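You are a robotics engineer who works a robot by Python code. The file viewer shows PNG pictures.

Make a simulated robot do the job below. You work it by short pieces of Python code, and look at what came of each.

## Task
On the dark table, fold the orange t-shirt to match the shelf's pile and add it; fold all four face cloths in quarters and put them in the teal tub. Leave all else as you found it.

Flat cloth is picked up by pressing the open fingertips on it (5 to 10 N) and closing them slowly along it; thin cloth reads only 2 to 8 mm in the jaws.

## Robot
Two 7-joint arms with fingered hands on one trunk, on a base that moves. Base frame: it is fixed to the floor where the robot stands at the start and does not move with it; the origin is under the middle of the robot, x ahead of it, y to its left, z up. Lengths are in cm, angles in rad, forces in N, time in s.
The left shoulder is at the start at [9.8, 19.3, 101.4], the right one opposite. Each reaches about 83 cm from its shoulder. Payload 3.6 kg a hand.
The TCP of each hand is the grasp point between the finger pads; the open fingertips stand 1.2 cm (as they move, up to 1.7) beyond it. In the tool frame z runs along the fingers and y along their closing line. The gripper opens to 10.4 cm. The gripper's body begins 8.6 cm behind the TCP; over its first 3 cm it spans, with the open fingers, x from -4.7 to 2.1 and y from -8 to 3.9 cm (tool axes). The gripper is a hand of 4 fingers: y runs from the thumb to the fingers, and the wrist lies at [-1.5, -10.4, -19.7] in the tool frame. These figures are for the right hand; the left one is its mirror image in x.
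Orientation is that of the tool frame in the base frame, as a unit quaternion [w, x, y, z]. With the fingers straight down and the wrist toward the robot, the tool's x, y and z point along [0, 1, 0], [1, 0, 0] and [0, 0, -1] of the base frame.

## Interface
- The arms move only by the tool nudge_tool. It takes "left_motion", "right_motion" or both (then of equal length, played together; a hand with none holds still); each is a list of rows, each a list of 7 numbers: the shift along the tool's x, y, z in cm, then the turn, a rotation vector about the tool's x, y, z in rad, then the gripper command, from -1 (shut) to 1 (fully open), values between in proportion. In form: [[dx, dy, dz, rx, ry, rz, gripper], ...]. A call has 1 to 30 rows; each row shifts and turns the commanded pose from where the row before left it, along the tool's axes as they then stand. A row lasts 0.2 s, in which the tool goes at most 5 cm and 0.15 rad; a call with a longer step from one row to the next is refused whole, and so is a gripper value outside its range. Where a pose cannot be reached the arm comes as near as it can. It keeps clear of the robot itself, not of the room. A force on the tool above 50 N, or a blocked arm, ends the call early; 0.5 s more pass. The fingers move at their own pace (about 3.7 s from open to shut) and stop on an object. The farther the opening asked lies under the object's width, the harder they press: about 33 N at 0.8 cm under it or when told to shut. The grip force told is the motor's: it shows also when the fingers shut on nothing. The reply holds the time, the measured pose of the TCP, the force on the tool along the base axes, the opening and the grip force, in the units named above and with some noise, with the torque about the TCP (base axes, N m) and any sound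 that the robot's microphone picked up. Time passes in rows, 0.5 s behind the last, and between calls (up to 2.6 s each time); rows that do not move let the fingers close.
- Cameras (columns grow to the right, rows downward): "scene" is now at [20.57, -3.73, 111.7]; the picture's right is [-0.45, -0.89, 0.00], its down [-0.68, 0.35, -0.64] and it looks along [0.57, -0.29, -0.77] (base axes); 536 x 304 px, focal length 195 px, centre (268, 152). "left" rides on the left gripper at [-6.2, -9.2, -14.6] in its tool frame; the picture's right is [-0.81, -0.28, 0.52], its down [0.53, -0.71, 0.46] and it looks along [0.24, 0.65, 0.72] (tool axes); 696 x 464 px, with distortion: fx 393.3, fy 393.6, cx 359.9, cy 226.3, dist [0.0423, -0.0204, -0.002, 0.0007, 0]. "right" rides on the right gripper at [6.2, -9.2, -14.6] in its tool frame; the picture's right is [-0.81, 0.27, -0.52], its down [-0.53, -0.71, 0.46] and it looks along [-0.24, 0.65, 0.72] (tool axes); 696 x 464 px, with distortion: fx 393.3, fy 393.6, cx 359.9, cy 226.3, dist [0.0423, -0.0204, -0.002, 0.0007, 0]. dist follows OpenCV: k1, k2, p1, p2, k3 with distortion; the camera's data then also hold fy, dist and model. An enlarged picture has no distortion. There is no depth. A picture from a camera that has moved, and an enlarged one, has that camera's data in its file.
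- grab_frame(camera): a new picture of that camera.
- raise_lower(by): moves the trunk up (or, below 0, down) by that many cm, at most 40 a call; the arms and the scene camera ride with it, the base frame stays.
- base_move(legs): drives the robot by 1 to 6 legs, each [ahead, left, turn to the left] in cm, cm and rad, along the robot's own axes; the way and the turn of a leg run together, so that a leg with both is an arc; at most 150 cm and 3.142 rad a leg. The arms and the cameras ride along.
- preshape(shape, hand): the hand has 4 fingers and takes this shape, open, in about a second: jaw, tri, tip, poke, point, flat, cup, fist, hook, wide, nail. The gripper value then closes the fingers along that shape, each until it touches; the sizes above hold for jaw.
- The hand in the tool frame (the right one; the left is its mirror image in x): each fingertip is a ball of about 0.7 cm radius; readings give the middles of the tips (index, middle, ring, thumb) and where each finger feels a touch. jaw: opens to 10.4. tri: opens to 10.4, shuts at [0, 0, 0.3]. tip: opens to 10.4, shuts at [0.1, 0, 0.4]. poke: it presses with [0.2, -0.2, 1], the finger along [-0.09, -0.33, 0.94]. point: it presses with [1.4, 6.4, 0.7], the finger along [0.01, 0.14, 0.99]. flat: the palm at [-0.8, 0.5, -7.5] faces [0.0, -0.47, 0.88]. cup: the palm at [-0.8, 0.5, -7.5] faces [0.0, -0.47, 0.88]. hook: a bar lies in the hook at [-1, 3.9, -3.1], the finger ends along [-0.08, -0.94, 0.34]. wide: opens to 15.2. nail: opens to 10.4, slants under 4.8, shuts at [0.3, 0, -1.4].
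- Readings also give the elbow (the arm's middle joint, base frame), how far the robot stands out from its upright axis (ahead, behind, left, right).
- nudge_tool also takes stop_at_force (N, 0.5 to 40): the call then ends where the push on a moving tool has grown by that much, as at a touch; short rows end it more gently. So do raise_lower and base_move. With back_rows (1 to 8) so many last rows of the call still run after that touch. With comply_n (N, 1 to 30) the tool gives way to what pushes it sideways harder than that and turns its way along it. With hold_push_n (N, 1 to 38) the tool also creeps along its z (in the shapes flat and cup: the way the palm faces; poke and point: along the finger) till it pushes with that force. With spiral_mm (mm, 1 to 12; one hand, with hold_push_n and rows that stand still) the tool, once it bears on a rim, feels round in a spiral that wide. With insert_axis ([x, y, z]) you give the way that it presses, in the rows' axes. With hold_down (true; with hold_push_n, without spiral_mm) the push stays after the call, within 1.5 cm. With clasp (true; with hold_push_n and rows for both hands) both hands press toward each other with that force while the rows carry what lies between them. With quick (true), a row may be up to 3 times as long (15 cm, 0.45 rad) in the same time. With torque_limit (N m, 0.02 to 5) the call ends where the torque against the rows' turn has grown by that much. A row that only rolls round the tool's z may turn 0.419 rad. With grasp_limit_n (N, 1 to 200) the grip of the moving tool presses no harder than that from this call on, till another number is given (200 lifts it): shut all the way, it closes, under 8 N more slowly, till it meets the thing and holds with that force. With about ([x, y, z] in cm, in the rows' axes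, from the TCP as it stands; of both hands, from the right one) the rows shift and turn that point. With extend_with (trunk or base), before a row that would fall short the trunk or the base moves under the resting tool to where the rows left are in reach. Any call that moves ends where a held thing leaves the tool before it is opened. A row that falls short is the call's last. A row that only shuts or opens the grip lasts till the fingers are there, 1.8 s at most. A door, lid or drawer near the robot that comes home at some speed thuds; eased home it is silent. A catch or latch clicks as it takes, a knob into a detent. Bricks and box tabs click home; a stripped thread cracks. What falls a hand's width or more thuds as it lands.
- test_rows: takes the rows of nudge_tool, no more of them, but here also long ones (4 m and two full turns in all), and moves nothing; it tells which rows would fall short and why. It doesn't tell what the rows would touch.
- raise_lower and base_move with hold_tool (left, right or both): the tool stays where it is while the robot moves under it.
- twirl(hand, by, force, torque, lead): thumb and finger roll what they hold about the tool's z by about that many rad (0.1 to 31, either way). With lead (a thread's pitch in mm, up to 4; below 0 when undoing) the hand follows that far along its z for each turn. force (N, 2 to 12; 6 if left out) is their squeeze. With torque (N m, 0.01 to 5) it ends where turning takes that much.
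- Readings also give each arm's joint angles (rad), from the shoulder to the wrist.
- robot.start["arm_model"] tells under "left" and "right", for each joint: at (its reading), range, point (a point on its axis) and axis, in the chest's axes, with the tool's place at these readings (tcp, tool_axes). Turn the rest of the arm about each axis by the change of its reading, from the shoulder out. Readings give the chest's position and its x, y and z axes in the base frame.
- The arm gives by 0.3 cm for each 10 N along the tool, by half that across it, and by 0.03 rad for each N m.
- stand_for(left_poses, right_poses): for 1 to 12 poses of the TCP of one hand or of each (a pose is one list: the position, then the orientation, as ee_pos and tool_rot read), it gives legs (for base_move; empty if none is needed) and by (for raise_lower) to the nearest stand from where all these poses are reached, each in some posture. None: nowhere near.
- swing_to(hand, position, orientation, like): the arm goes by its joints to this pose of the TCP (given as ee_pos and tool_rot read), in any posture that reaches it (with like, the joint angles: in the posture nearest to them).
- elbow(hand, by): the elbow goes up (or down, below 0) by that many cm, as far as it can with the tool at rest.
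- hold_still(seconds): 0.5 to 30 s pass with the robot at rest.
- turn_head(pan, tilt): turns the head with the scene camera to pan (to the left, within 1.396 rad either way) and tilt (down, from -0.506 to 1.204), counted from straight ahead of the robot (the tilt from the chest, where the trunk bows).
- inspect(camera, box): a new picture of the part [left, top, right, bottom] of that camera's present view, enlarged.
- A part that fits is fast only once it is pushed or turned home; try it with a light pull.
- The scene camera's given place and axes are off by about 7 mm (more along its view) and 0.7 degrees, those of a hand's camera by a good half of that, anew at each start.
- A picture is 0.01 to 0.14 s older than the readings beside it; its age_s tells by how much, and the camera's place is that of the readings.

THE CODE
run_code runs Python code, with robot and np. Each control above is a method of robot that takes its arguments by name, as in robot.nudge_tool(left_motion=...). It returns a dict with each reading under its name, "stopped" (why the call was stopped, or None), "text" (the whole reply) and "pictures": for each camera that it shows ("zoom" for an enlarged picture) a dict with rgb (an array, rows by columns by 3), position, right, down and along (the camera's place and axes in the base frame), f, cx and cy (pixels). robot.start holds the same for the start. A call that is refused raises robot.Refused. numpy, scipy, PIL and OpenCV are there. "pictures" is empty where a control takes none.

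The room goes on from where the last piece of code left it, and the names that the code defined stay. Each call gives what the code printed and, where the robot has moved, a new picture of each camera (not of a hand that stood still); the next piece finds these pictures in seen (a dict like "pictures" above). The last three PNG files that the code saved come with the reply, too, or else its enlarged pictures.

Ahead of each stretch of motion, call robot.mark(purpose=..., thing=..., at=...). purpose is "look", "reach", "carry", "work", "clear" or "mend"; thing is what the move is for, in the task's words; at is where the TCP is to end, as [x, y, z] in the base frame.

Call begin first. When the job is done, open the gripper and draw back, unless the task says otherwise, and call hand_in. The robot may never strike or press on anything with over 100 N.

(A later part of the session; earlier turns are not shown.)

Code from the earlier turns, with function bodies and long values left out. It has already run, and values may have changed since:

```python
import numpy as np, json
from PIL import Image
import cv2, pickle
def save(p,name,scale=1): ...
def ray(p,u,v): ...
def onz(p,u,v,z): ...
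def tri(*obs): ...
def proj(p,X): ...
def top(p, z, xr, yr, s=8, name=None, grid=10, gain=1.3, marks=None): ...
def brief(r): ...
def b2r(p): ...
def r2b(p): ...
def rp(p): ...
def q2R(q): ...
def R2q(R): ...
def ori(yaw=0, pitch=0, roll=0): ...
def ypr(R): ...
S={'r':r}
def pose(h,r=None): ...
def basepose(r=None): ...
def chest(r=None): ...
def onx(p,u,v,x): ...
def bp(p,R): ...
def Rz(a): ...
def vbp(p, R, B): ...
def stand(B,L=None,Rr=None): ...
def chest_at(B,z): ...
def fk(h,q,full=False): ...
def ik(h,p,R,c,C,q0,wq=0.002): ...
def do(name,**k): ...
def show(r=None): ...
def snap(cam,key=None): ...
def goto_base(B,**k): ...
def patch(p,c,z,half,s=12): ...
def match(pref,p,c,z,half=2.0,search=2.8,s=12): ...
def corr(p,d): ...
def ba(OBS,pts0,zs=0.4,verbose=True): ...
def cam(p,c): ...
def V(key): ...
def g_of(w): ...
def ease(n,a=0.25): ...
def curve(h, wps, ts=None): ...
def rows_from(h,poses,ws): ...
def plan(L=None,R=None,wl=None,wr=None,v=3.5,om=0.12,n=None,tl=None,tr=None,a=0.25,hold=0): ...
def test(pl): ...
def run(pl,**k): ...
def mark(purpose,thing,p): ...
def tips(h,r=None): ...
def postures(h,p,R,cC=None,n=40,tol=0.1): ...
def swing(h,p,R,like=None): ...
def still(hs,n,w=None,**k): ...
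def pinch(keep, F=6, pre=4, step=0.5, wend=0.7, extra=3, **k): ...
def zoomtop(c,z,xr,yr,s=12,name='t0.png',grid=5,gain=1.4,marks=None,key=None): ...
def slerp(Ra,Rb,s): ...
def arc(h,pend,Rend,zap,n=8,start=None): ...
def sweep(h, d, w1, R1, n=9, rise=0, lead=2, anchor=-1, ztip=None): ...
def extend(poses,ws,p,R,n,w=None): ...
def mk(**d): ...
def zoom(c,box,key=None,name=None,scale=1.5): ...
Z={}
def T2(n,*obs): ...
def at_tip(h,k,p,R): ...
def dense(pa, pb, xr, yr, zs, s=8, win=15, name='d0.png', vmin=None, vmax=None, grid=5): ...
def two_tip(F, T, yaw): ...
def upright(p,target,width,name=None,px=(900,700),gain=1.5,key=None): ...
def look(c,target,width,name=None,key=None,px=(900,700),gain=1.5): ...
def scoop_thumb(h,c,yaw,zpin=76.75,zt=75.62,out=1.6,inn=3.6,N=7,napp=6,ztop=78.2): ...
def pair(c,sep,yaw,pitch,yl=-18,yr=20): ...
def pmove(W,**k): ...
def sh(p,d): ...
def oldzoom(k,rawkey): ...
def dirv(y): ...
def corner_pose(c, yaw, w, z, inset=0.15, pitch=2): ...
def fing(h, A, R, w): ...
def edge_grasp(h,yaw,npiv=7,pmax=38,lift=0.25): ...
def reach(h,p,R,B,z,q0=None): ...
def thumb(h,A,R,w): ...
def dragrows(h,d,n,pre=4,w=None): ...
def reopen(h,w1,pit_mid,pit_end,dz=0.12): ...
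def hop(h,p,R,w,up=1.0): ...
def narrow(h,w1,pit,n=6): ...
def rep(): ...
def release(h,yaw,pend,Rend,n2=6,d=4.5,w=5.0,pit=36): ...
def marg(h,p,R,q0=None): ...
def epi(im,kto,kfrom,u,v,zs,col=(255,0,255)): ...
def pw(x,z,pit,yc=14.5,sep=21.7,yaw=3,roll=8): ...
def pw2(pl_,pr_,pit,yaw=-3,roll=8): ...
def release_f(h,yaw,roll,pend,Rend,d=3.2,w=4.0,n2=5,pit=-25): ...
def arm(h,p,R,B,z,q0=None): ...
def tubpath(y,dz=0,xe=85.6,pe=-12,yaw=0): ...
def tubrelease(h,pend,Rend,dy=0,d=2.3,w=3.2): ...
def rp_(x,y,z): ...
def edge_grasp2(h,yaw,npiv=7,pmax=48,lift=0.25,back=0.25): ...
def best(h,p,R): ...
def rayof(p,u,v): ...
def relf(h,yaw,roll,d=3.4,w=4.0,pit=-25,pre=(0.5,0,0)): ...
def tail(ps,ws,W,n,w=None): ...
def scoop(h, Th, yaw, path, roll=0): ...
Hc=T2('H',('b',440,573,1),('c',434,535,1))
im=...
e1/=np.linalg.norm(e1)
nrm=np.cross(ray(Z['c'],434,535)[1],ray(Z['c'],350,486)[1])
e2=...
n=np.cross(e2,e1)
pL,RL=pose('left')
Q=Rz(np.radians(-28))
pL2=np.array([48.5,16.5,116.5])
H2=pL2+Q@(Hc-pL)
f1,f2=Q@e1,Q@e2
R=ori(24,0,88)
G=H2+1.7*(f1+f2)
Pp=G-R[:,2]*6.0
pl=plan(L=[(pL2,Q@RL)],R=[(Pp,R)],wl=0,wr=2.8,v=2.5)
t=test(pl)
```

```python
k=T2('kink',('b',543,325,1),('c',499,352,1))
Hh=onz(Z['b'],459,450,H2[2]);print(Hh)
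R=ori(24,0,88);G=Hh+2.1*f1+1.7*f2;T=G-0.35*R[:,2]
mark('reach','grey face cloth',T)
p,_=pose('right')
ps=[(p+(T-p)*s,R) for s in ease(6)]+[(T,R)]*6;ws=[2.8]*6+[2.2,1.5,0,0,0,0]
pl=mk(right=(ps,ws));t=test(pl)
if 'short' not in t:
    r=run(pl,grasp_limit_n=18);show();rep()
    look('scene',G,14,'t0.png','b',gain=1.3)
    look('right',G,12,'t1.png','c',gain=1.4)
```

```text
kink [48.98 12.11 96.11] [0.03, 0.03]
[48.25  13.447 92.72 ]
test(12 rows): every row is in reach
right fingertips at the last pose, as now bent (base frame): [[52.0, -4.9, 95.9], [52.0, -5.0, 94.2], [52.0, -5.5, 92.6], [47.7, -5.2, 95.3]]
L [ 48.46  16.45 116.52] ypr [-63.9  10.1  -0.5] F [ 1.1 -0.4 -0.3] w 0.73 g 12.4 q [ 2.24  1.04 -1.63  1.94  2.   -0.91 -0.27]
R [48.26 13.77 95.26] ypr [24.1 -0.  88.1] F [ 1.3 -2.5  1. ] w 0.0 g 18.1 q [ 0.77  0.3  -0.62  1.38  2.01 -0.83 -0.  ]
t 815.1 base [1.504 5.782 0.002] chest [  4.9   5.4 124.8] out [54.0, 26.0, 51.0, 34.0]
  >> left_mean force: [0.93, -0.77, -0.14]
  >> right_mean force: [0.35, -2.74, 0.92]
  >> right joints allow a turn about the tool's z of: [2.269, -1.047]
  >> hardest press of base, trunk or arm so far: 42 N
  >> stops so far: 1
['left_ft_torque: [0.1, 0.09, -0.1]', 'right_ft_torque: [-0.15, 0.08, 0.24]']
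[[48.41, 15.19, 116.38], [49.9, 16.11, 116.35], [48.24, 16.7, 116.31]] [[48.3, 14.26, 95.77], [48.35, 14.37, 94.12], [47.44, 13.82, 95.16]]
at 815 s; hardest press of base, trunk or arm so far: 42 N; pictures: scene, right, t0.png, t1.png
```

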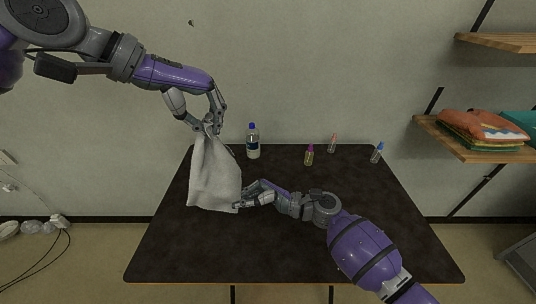

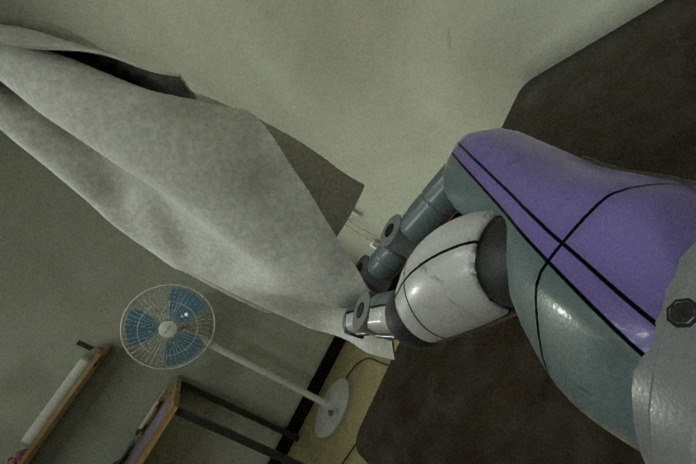

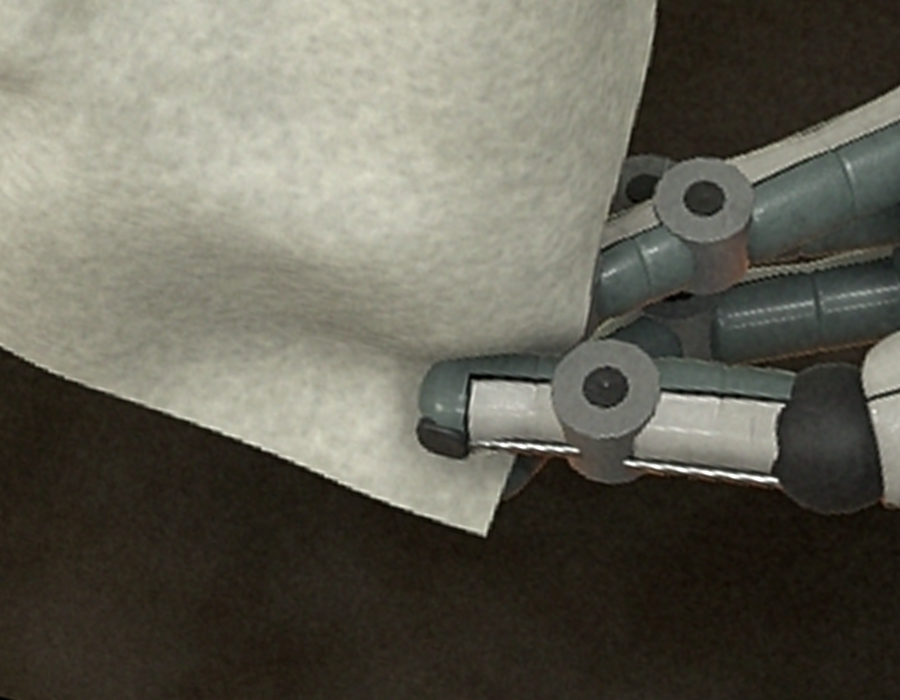

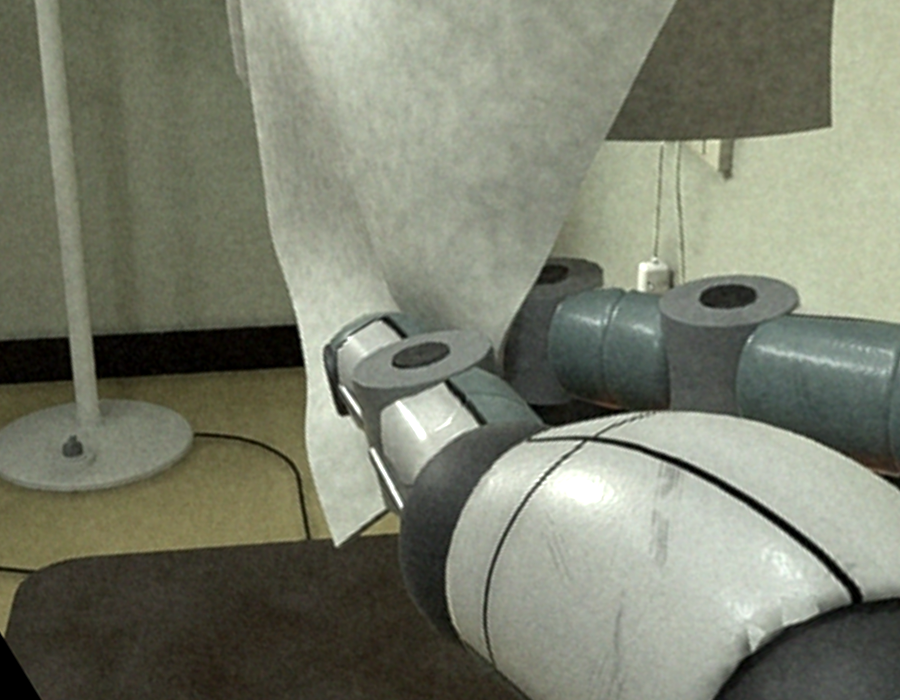

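```python
mark('work','grey face cloth',(51,7,114))
Lp=[((53,20,114),ori(-58,5,-5)),((56,21,108.5),ori(-52,0,-15))];Rp=[((49.5,8,103),ori(26,-8,50)),((51,6,112),ori(35,-18,5))]
fl,fr=curve('left',Lp),curve('right',Rp);e=ease(13,0.2);print([round(float(np.linalg.norm(fl(s)[0]-fr(s)[0])),1) for s in e])
psl=[fl(s) for s in e];psr=[fr(s) for s in e];wl=[0]*13
p,R=psr[-1]
for s in ease(7): psr.append((p+np.array([0,0.5,2.5])*s,slerp(R,ori(45,-18,-12),s)))
p,R=psl[-1]
for s in ease(7): psl.append((p+np.array([0.5,2.5,0.5])*s**2,R));wl.append(4.2)
pl=mk(left=(psl,wl),right=(psr,[0]*20));t=test(pl)
print(np.linalg.norm(np.array(pl['right'][0])[:,3:6],axis=1).max())
if 'short' not in t:
    r=run(pl);show()
    look('scene',(51,8,100),38,'t0.png','b',gain=1.3,px=(800,900))
    look('left',(51,8,96),30,'t1.png','a',gain=1.4,px=(800,900))
```

```text
[21.0, 20.1, 19.0, 18.1, 17.3, 16.6, 15.9, 15.5, 15.3, 15.4, 15.7, 16.0, 16.2]
test(20 rows): every row is in reach
left fingertips at the last pose, as now bent (base frame): [[60.9, -0.7, 108.8], [62.5, -0.1, 108.5], [63.9, 0.6, 108.4], [61.0, 0.9, 109.0]]
right fingertips at the last pose, as now bent (base frame): [[49.6, -12.6, 114.0], [50.3, -14.1, 114.2], [50.9, -15.6, 115.1], [49.0, -13.5, 114.4]]
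0.14190142646068696
L [ 56.55  23.57 109.04] ypr [-52.1  -0.1 -14.8] F [ 1.2 -0.7  0. ] w 4.03 g 0.1 q [ 2.06  0.88 -1.66  1.38  2.15 -1.11 -0.44]
R [ 51.01   6.54 114.57] ypr [ 45.1 -17.9 -12. ] F [-1.   0.3 -0.5] w 0.0 g 18.0 q [ 1.95  0.28 -1.2   1.61  1.28 -1.73  0.37]
t 819.5 base [1.508 5.772 0.002] chest [  4.9   5.4 124.9] out [62.0, 26.0, 48.0, 32.0]
  >> left joints allow a turn about the tool's z of: [1.047, -2.967]
  >> right joints allow a turn about the tool's z of: [1.92, -1.396]
  >> hardest press of base, trunk or arm so far: 42 N
  >> stops so far: 1
at 824 s; hardest press of base, trunk or arm so far: 42 N; pictures: scene, right, left, t0.png, t1.png
```

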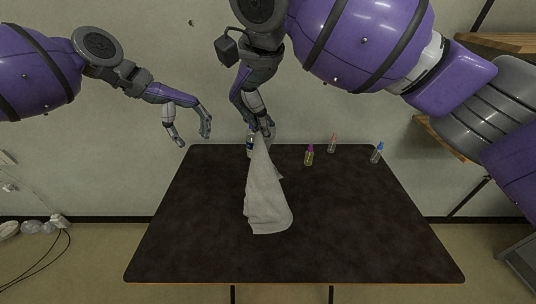

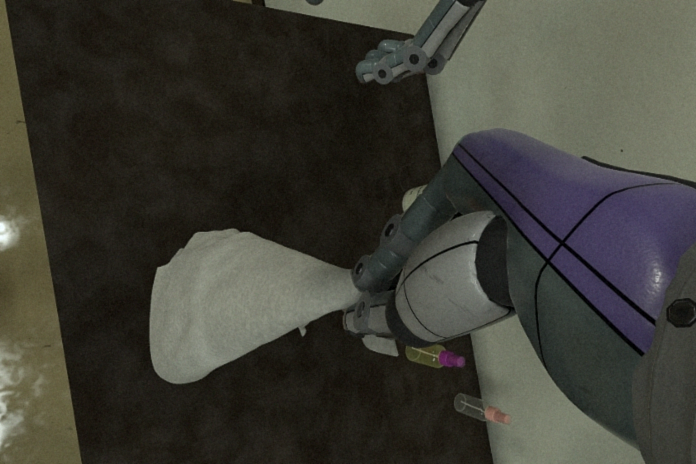

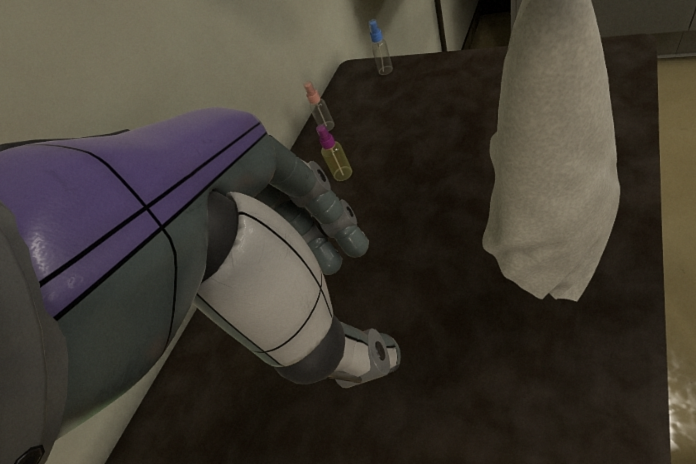

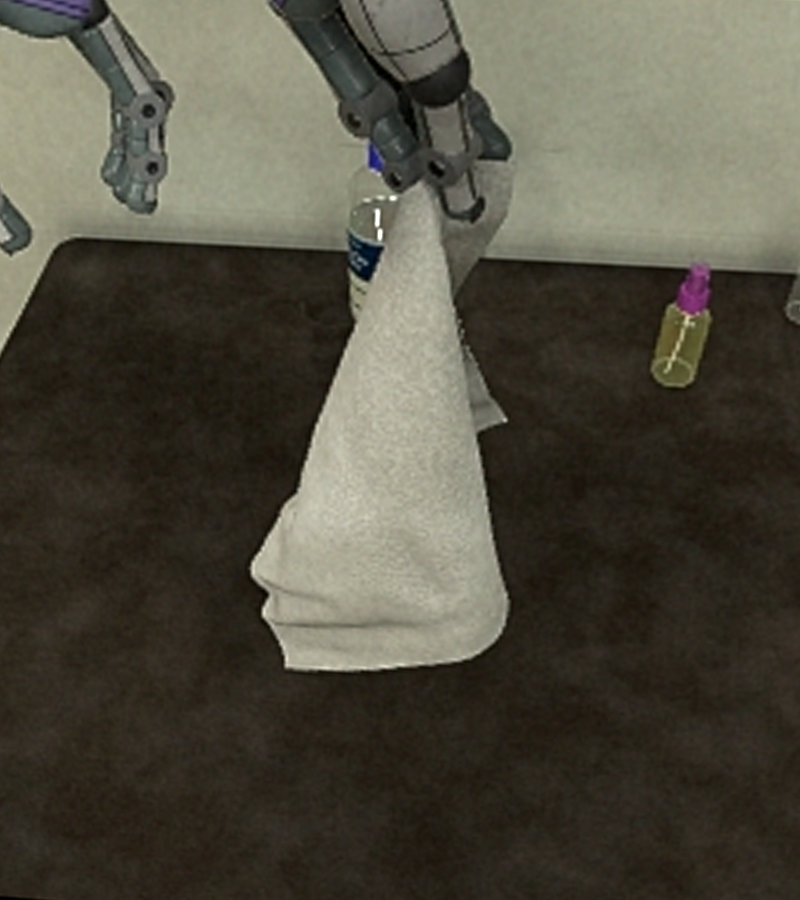

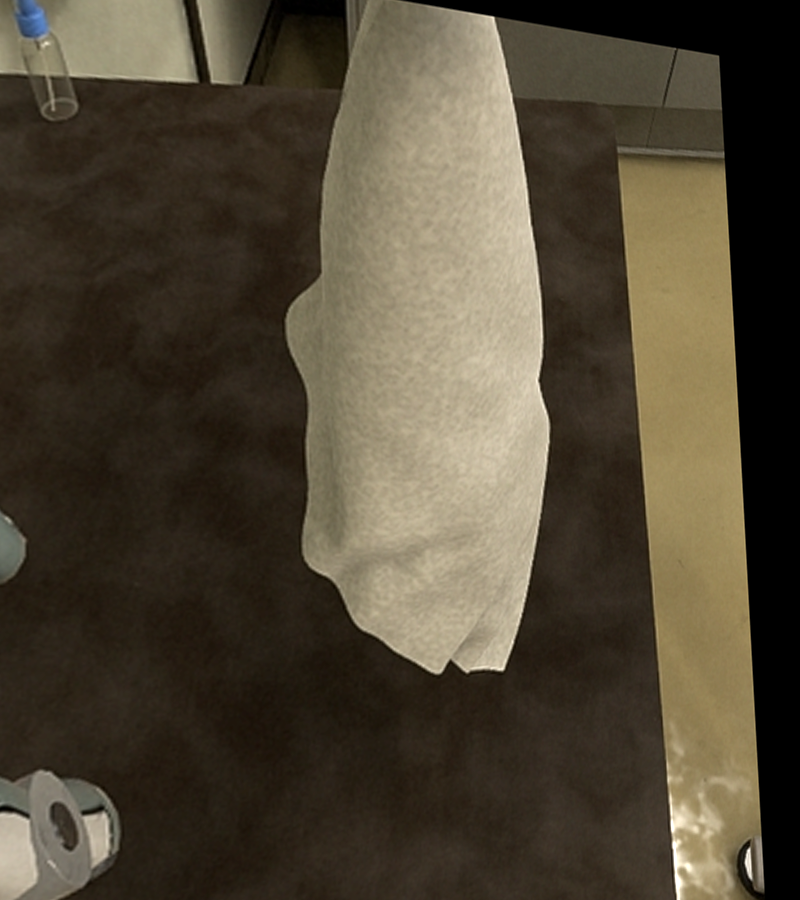

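```python
for o in ((135,-12,-25),(145,-12,-30),(150,-12,-35)): print(o,marg('right',np.array([49,8,115.5]),ori(*o)))
mark('reach','grey face cloth',(56,22,99))
pl=plan(R=[((49,8,115.5),ori(142,-12,-30))],L=[((56,23,99.5),ori(-28,0,-45))],wr=0,wl=2.8,om=0.14,a=0.2)
t=test(pl)
if 'short' not in t:
    r=run(pl);show()
    look('scene',(49,9,98),34,'t0.png','b',gain=1.3,px=(800,900))
    look('left',(49,9,96),26,'t1.png','a1',gain=1.4,px=(800,900))
```

```text
(135, -12, -25) ep 0.0 er 0.0 marg 0.37 q [ 1.74  0.36 -0.91  1.65  1.68 -1.64 -1.27] elbow [ 37. -23. 120.]
(145, -12, -30) ep 0.0 er 0.0 marg 0.34 q [ 1.69  0.36 -0.86  1.63  1.73 -1.66 -1.5 ] elbow [ 36. -23. 119.]
(150, -12, -35) ep 0.0 er 0.0 marg 0.41 q [ 1.69  0.41 -0.88  1.64  1.8  -1.6  -1.65] elbow [ 36. -24. 119.]
test(16 rows): every row is in reach
left fingertips at the last pose, as now bent (base frame): [[61.8, -2.4, 99.6], [62.7, -1.6, 98.4], [63.9, -0.8, 97.6], [58.5, 2.3, 99.3]]
right fingertips at the last pose, as now bent (base frame): [[48.0, -11.1, 114.8], [49.3, -10.2, 115.5], [50.3, -9.6, 116.8], [49.0, -11.5, 115.3]]
L [56.08 22.99 99.5 ] ypr [-27.8   0.1 -45. ] F [ 1.2 -0.7  0. ] w 2.89 g 0.0 q [ 1.71  0.95 -1.6   1.3   2.48 -0.87 -0.34]
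R [ 48.94   8.03 115.5 ] ypr [142.  -12.  -29.9] F [ 0.4 -1.5  1.1] w 0.0 g 18.2 q [ 1.77  0.42 -0.98  1.66  1.78 -1.55 -1.45]
t 828.6 base [1.504 5.782 0.002] chest [  4.9   5.4 124.8] out [62.0, 26.0, 50.0, 37.0]
  >> left joints allow a turn about the tool's z of: [0.873, -2.443]
  >> right joints allow a turn about the tool's z of: [2.618, -2.094]
  >> hardest press of base, trunk or arm so far: 42 N
  >> stops so far: 1
at 831 s; hardest press of base, trunk or arm so far: 42 N; pictures: scene, right, left, t0.png, t1.png
```

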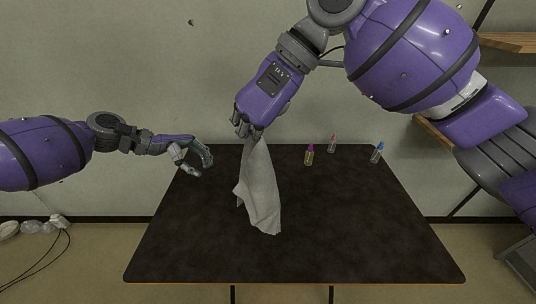

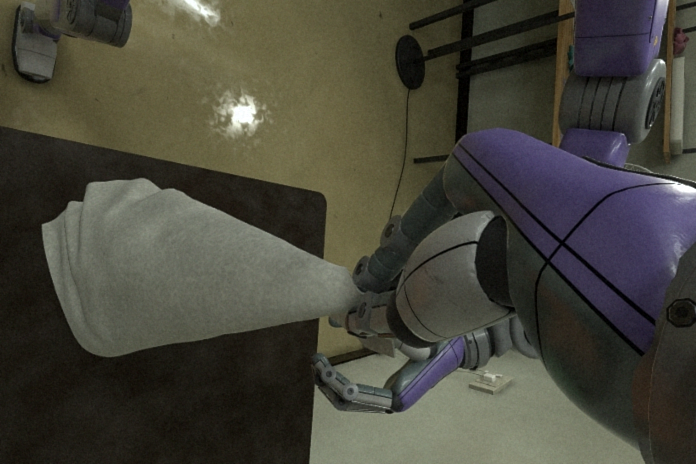

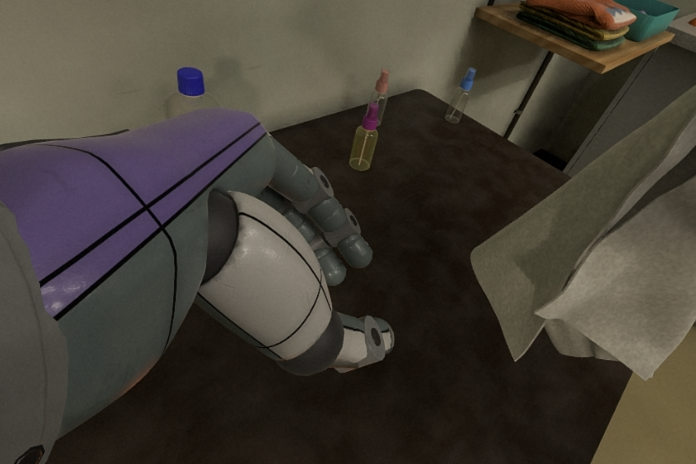

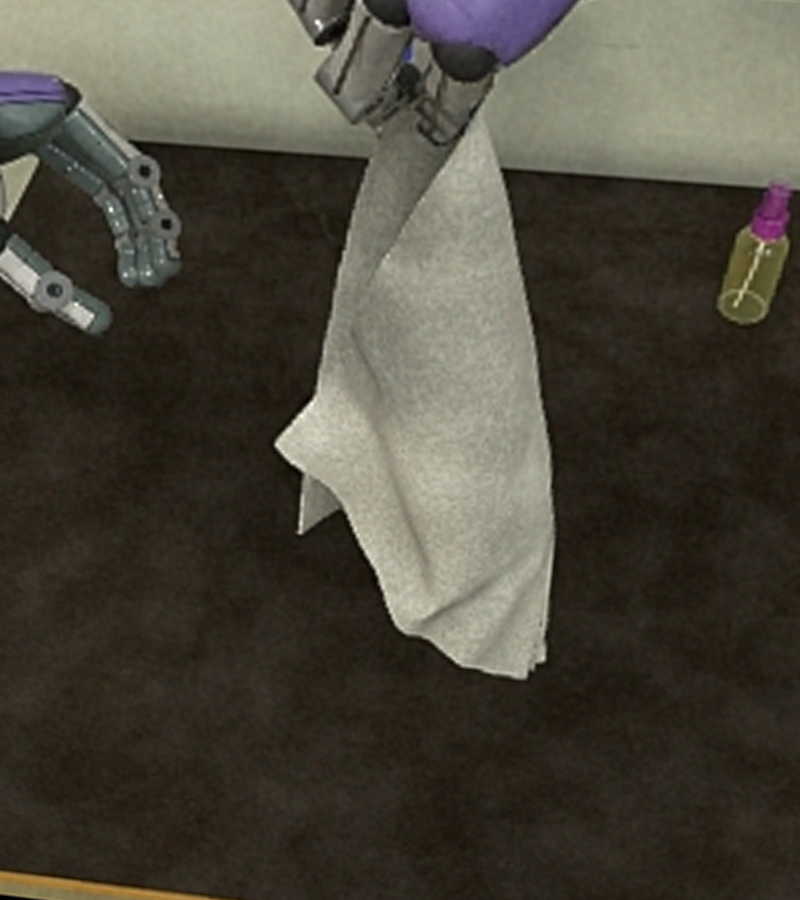

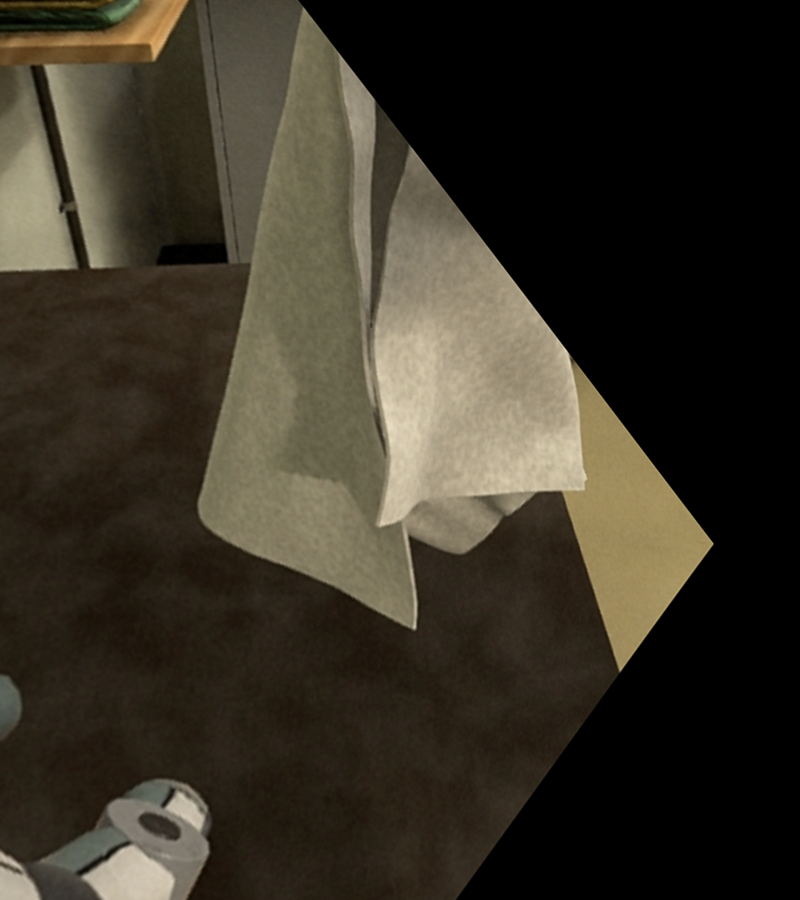

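```python
Gc=T2('G',('b',275,442,1),('a1',377,526,1));Ec=T2('E',('b',298,535,1),('a1',415,630,1));print(np.linalg.norm(Gc-pose('right')[0]))
look('scene',Gc+[0,-1.5,1],11,'t0.png','b',gain=1.3);look('left',Gc+[0,-1.5,1],11,'t1.png','a1',gain=1.4)
```

```text
G [49.69 14.41 97.32] [0.34, 0.34]
E [48.53 13.5  92.05] [0.36, 0.36]
19.28018544902356
at 831 s; hardest press of base, trunk or arm so far: 42 N; pictures: t0.png, t1.png
```

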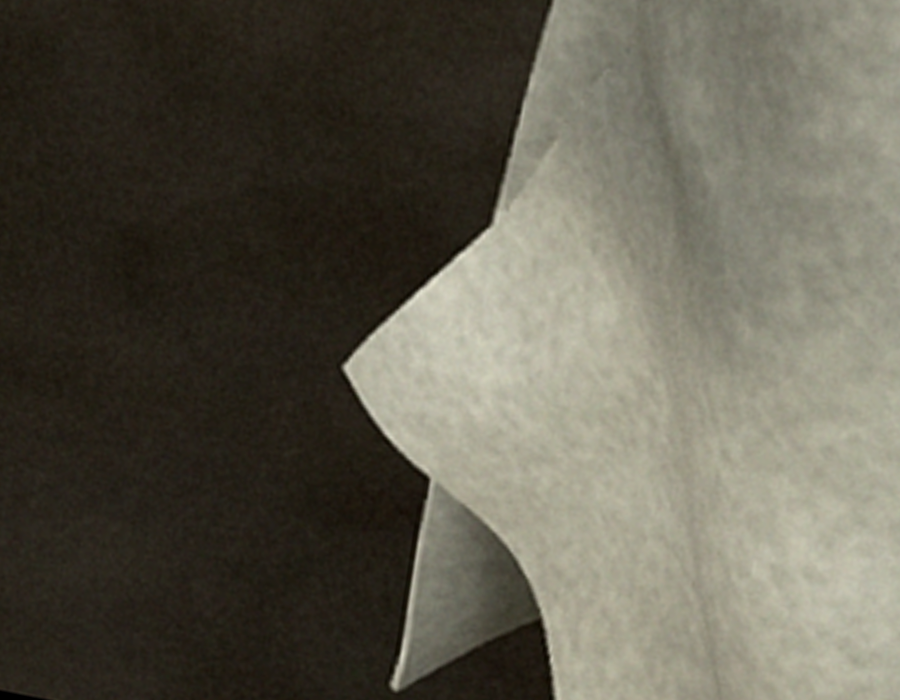

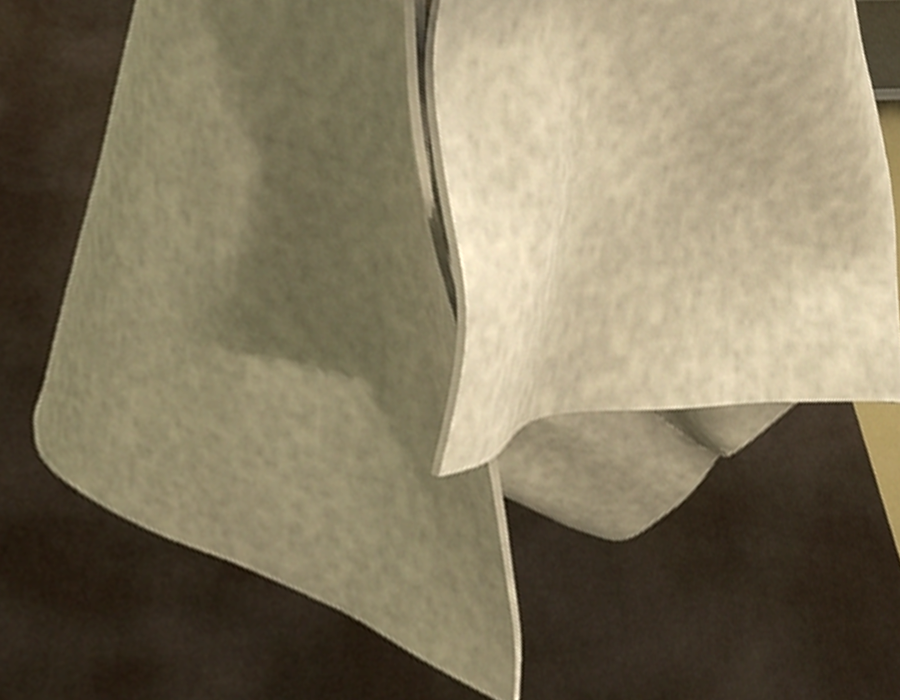

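```python
Gc=T2('G',('b',343,367,1),('a1',437,475,1))
im=Z['a1']['rgb'].copy()
for (u,v),col in (((420,292),(255,0,0)),((495,222),(0,255,0)),((395,445),(0,255,255)),((480,520),(255,255,0)),((540,605),(255,0,255)),((520,120),(0,0,255)),((420,540),(255,128,0)),((500,632),(255,255,255))):
    im=epi(im,'a1','b',u,v,np.arange(91,102.1,0.5),col)
Image.fromarray(im).save('t0.png')
```

```text
G [49.86 14.29 97.47] [0.05, 0.05]
at 831 s; hardest press of base, trunk or arm so far: 42 N; pictures: t0.png
```

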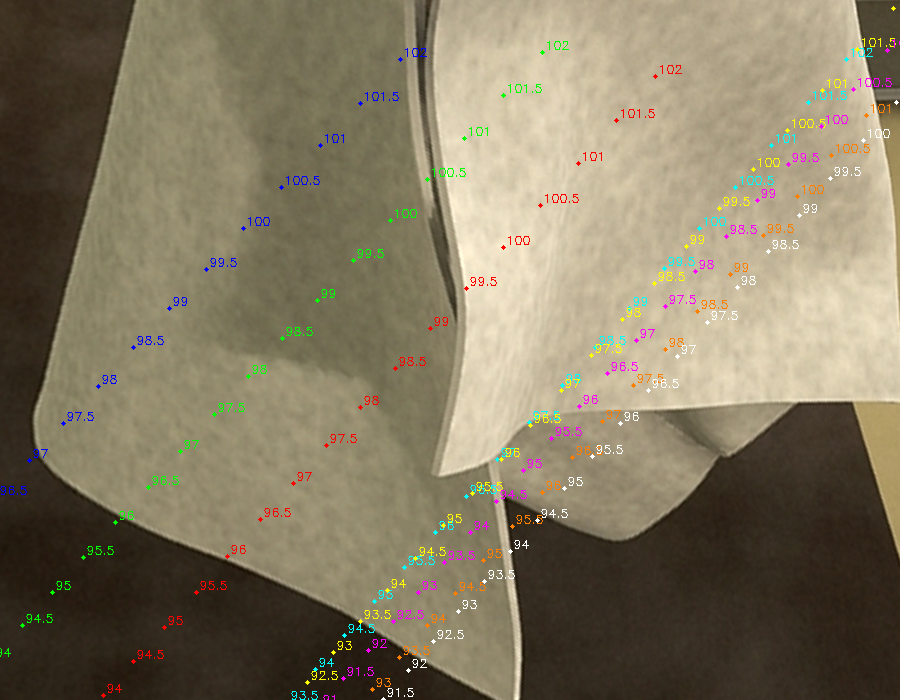

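```python
for nm,(u,v,z) in (('GH1',(420,292,99.4)),('GH2',(495,222,100.65)),('GK1',(395,445,96.95)),('GK2',(480,520,96.55)),('GK3',(540,605,95.9)),('EH1',(520,120,102.1)),('EH2',(495,222,100.45)),('EH3',(420,540,95.35))): print(nm,onz(Z['b'],u,v,z).round(2))
print('Eflap far',[onz(Z['a1'],38,430,z).round(1) for z in (90,91,92,93)])
```

```text
GH1 [49.59 13.26 99.4 ]
GH2 [ 49.81  12.39 100.65]
GK1 [49.16 13.48 96.95]
GK2 [48.57 12.25 96.55]
GK3 [47.95 11.33 95.9 ]
EH1 [ 50.13  12.19 102.1 ]
EH2 [ 49.98  12.43 100.45]
EH3 [48.99 13.13 95.35]
Eflap far [array([56.7,  4.5, 90. ]), array([56.4,  5.7, 91. ]), array([56.2,  6.9, 92. ]), array([55.9,  8. , 93. ])]
at 831 s; hardest press of base, trunk or arm so far: 42 N; pictures: none, as the robot has not moved
```

```python
eGH=np.array([-0.12,-0.47,0.87]);eGK=np.array([-0.52,-0.80,-0.3])
R=ori(-30,-8,-68);G=Gc+2.0*eGH+1.7*eGK;T=G-0.35*R[:,2];Tin=T-0.85*R[:,1]
print(R.T@eGH,R.T@eGK,marg('left',Tin,R))
mark('reach','grey face cloth',T)
pl=plan(L=[(Tin-5.5*R[:,2],R),(Tin,R)],wl=2.4,v=1.7)
t=test(pl)
if 'short' not in t:
    r=run(pl);show();rep()
    look('scene',G,11,'t0.png','b',gain=1.3);look('left',G,11,'t1.png','a1',gain=1.4)
```

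```text
[-0.991  0.009  0.103] [-0.075 -0.008  0.997] ep 0.0 er 0.0 marg 0.17 q [ 1.56  0.93 -1.59  1.54  2.69 -0.75 -0.19] elbow [ 26.  48. 116.]
test(12 rows): every row is in reach
left fingertips at the last pose, as now bent (base frame): [[50.2, -8.4, 99.0], [50.6, -7.9, 97.5], [51.3, -7.2, 96.2], [47.8, -4.8, 99.1]]
L [48.08 12.65 98.9 ] ypr [-30.   -8.1 -67.9] F [ 1.5 -0.5  0.1] w 2.37 g 0.1 q [ 1.34  0.91 -1.29  1.54  2.44 -0.82 -0.03]
R [ 48.95   8.   115.48] ypr [141.8 -12.  -29.8] F [ 0.2 -1.6  1.2] w 0.0 g 18.0 q [ 1.76  0.43 -0.98  1.66  1.78 -1.55 -1.45]
t 833.6 base [1.504 5.782 0.002] chest [  4.9   5.4 124.9] out [55.0, 26.0, 49.0, 37.0]
  >> left joints allow a turn about the tool's z of: [1.396, -2.443]
  >> hardest press of base, trunk or arm so far: 42 N
  >> stops so far: 1
['left_ft_torque: [0.07, 0.03, -0.23]', 'right_ft_torque: [0.16, 0.0, 0.01]']
[[49.48, 11.09, 99.06], [49.58, 11.88, 97.5], [46.25, 13.45, 99.08]] [[48.63, 7.81, 114.83], [49.5, 9.19, 115.49], [49.76, 7.86, 115.41]]
at 834 s; hardest press of base, trunk or arm so far: 42 N; pictures: scene, left, t0.png, t1.png
```

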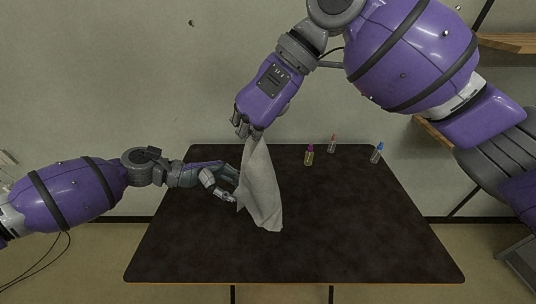

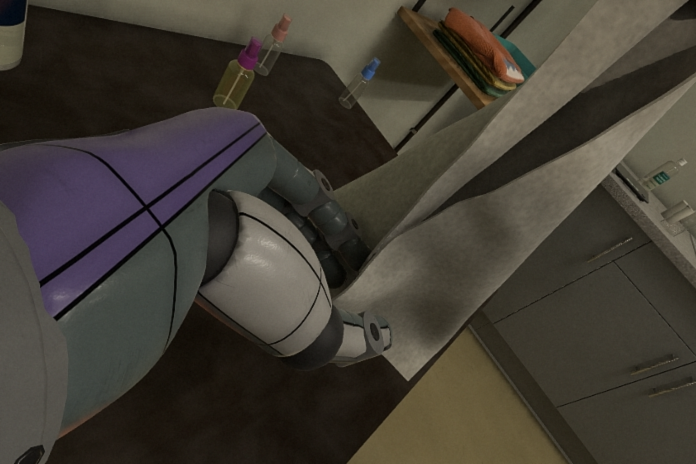

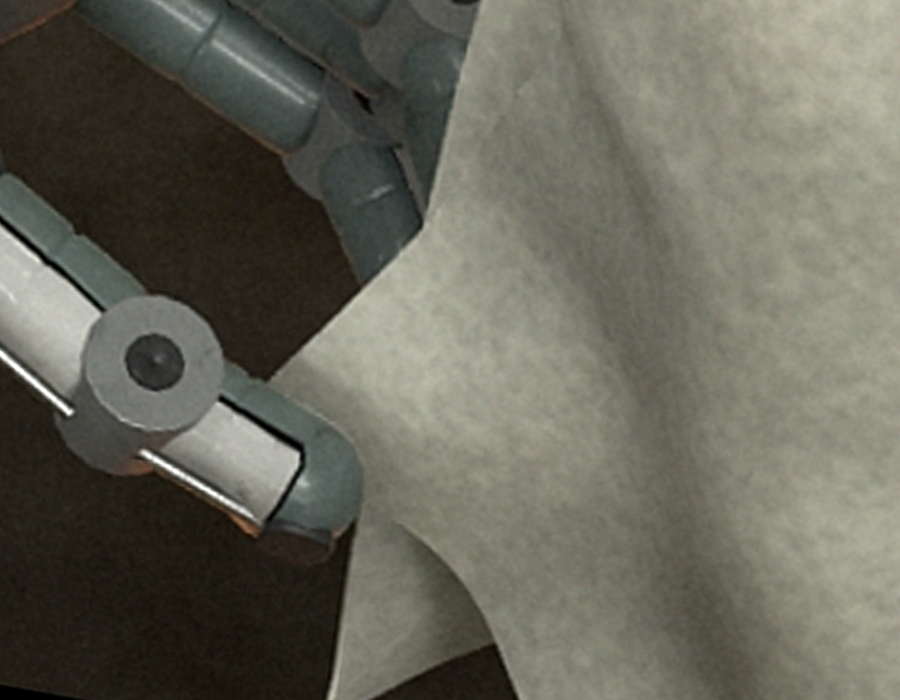

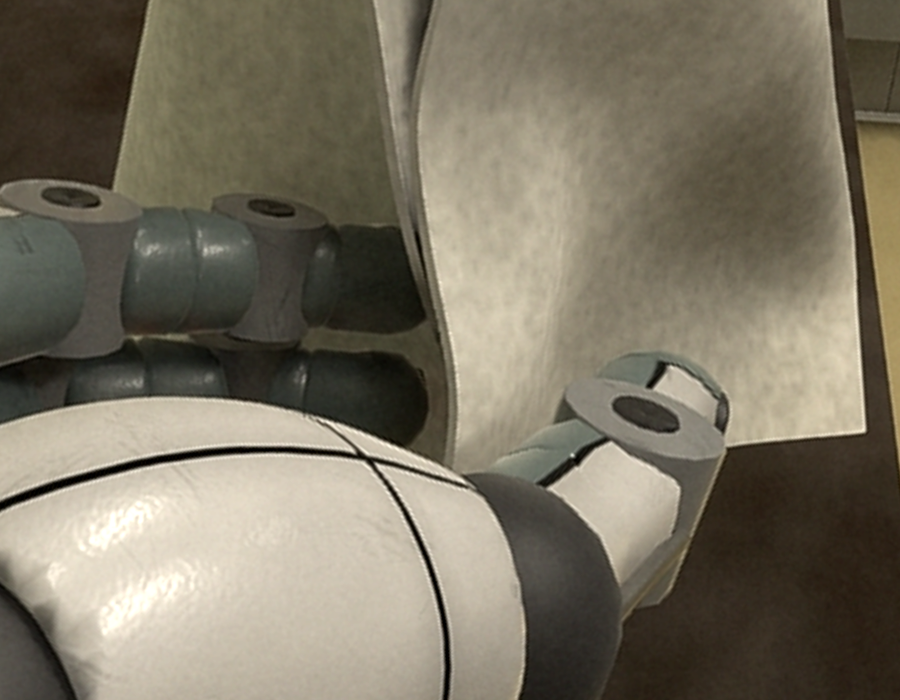

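```python
look('left',G,6,'t1.png','a2',gain=1.7)
tp=tips('left');im=Z['a2']['rgb'].copy()
for X in tp[:4]:
    u,v=proj(Z['a2'],X);rr=0.7*Z['a2']['f']/np.linalg.norm(X-Z['a2']['position']);cv2.circle(im,(int(u),int(v)),int(rr),(255,0,0),1)
for (u,v),col in (((455,100),(0,0,255)),((425,225),(0,255,0)),((350,300),(255,255,0)),((350,560),(0,255,255))):
    im=epi(im,'a2','b',u,v,np.arange(94,103.1,0.5),col)
Image.fromarray(im).save('t0.png');print(tp)
```

```text
[[49.479 11.086 99.056]
 [49.579 11.884 97.496]
 [49.987 12.68  96.114]
 [46.25  13.448 99.076]]
at 834 s; hardest press of base, trunk or arm so far: 42 N; pictures: t1.png, t0.png
```

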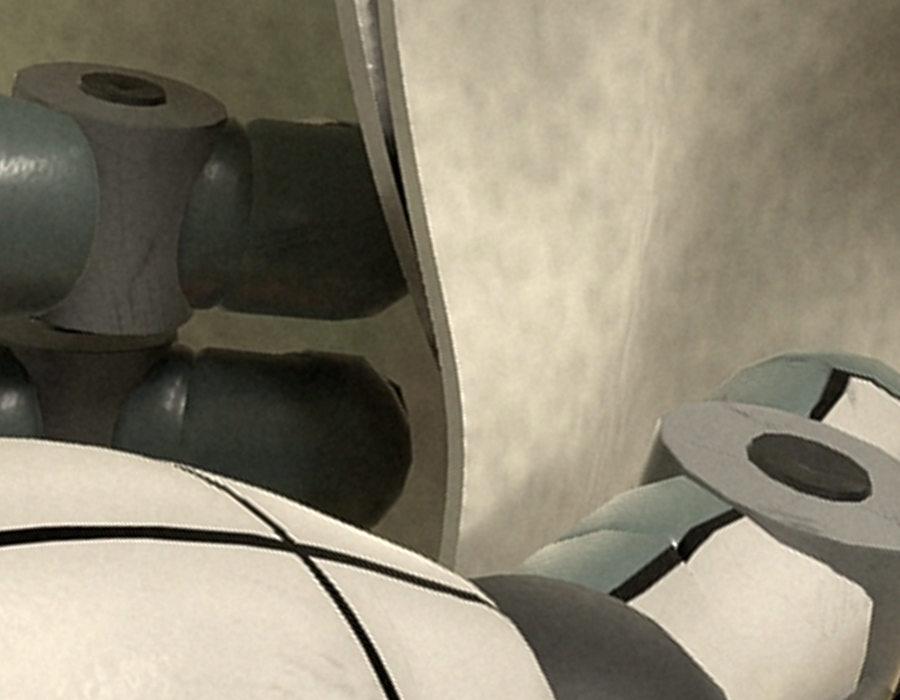

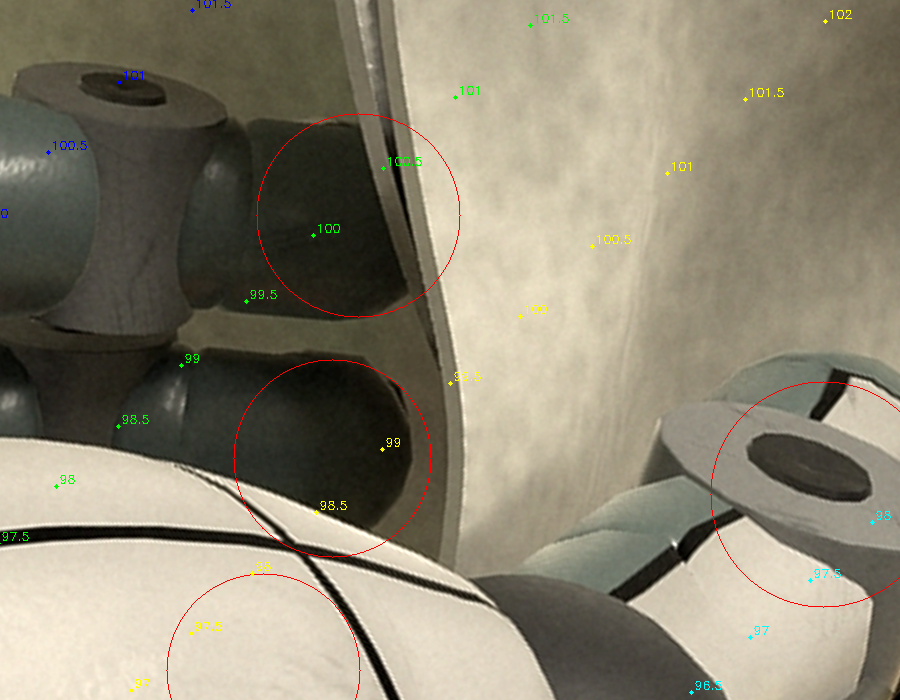

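```python
print(onz(Z['b'],425,225,100.55),onz(Z['b'],350,300,99.5))
p,R=pose('left');y,z=R[:,1],R[:,2]
mark('mend','grey face cloth',p-1.8*y)
seq=[(0.1,-1.0),(0.15,-1.9),(0.05,-2.1),(-0.35,-1.75),(-0.9,-1.55),(-1.45,-1.3),(-1.85,-0.8),(-1.95,-0.25),(-1.95,0.1)]
ps=[(p+a*y+b*z,R) for a,b in seq]
r=run(mk(left=(ps,[2.4]*len(ps))));show();rep()
G=tips('left')[0]
look('scene',G,11,'t0.png','b',gain=1.3);look('left',G,8,'t1.png','a1',gain=1.6)
```

```text
[ 49.057  12.369 100.55 ] [48.584 13.195 99.5  ]
L [46.42 13.62 99.14] ypr [-29.9  -8.1 -67.9] F [ 1.4 -0.7  0.3] w 2.37 g 0.1 q [ 1.31  0.97 -1.27  1.62  2.44 -0.81 -0.02]
R [ 48.95   8.01 115.48] ypr [141.8 -12.  -29.8] F [ 0.  -1.7  1.2] w 0.0 g 17.9 q [ 1.76  0.43 -0.98  1.66  1.78 -1.55 -1.45]
t 836.0 base [1.504 5.782 0.002] chest [  4.9   5.4 124.9] out [53.0, 26.0, 51.0, 37.0]
  >> left joints allow a turn about the tool's z of: [1.571, -2.618]
  >> hardest press of base, trunk or arm so far: 42 N
  >> stops so far: 1
['left_ft_torque: [0.11, 0.0, -0.22]', 'right_ft_torque: [0.15, -0.01, -0.01]']
[[47.82, 12.05, 99.29], [47.91, 12.85, 97.73], [44.58, 14.41, 99.32]] [[48.63, 7.82, 114.83], [49.49, 9.2, 115.49], [49.75, 7.87, 115.41]]
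at 836 s; hardest press of base, trunk or arm so far: 42 N; pictures: scene, left, t0.png, t1.png
```

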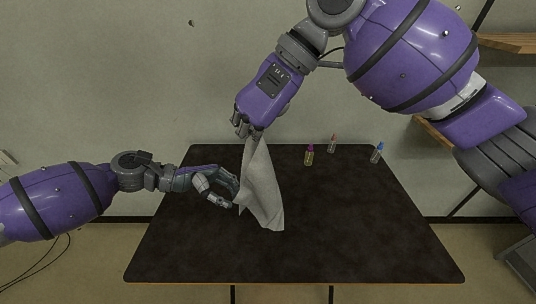

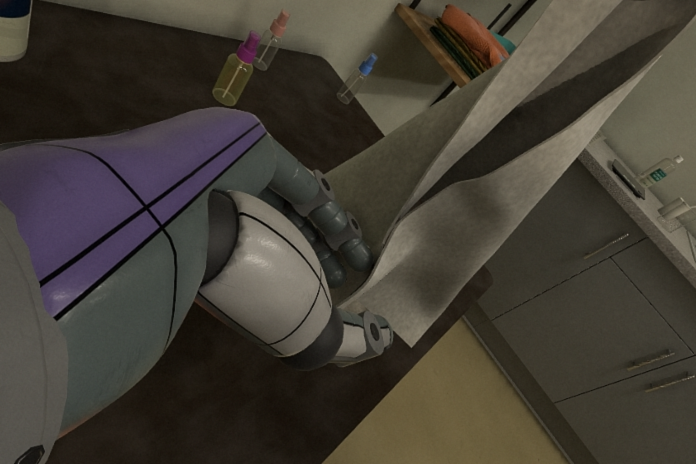

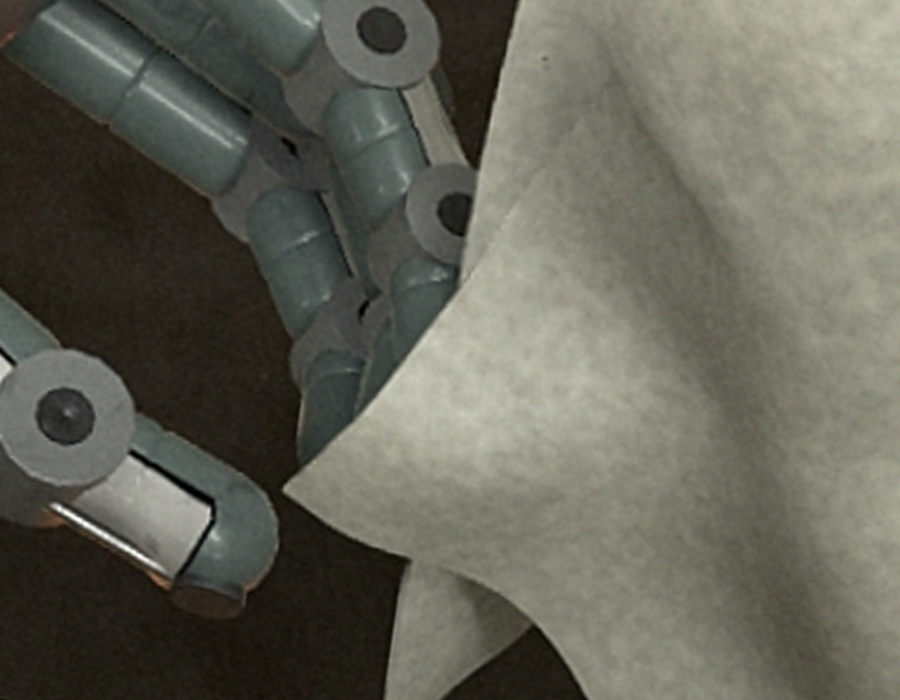

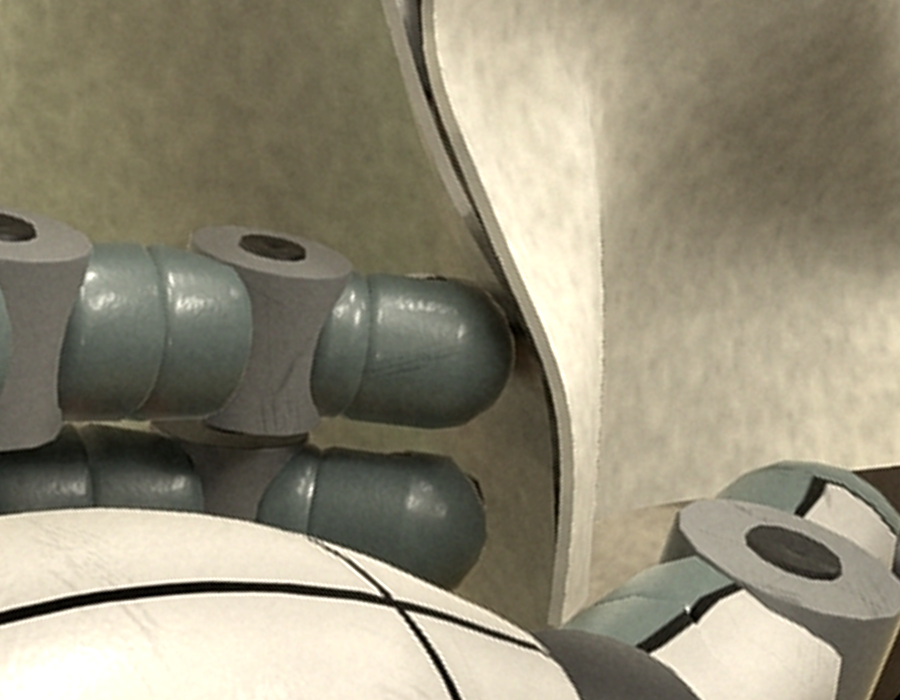

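```python
im=Z['a1']['rgb'].copy()
pts=(((283,488),(255,0,0)),((370,400),(255,255,0)),((462,282),(0,255,0)),((490,130),(0,0,255)),((405,580),(0,255,255)),((410,555),(255,0,255)))
for (u,v),col in pts: im=epi(im,'a1','b',u,v,np.arange(93,104.1,0.5),col)
Image.fromarray(im).save('t0.png')
```

```text
at 836 s; hardest press of base, trunk or arm so far: 42 N; pictures: t0.png
```

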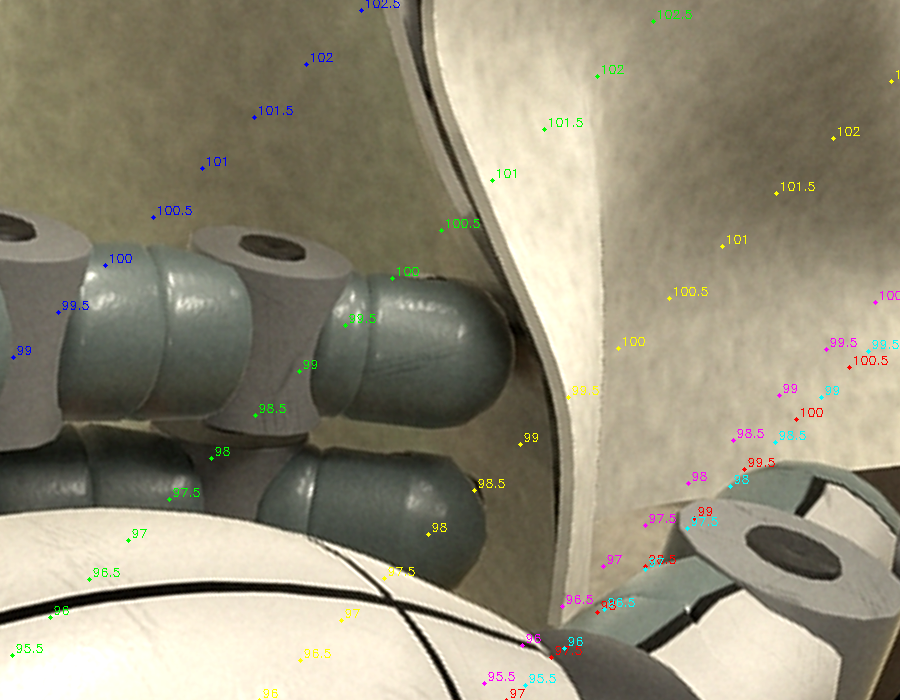

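```python
p,R=pose('left')
for nm,(u,v,z) in (('Gtip',(283,488,97.5)),('GH',(370,400,99.45)),('GH2',(462,282,100.85)),('EH2',(462,282,100.7)),('EH1',(490,130,102.8)),('EHlow',(405,580,96.0)),('GK',(410,555,96.9))):
    X=onz(Z['b'],u,v,z);print(nm,X.round(2),(R.T@(X-p)).round(2))
print(S['r']['left_fingertips'])
```

```text
Gtip [46.61 13.9  97.5 ] [1.63 0.25 0.29]
GH [46.71 12.78 99.45] [-0.59  0.62  0.39]
GH2 [ 47.62  11.86 100.85] [-2.17  1.65  0.12]
EH2 [ 47.74  11.89 100.7 ] [-2.01  1.77  0.09]
EH1 [ 48.32  11.7  102.8 ] [-3.97  2.07 -0.84]
EHlow [46.65 12.36 96.  ] [2.41 1.26 2.03]
GK [46.4  12.23 96.9 ] [1.51 0.98 1.92]
[[-0.65, 1.95, 0.45], [1.1, 1.86, 0.36], [2.71, 2.01, 0.05], [0.01, -1.99, 0.25]]
at 836 s; hardest press of base, trunk or arm so far: 42 N; pictures: none, as the robot has not moved
```

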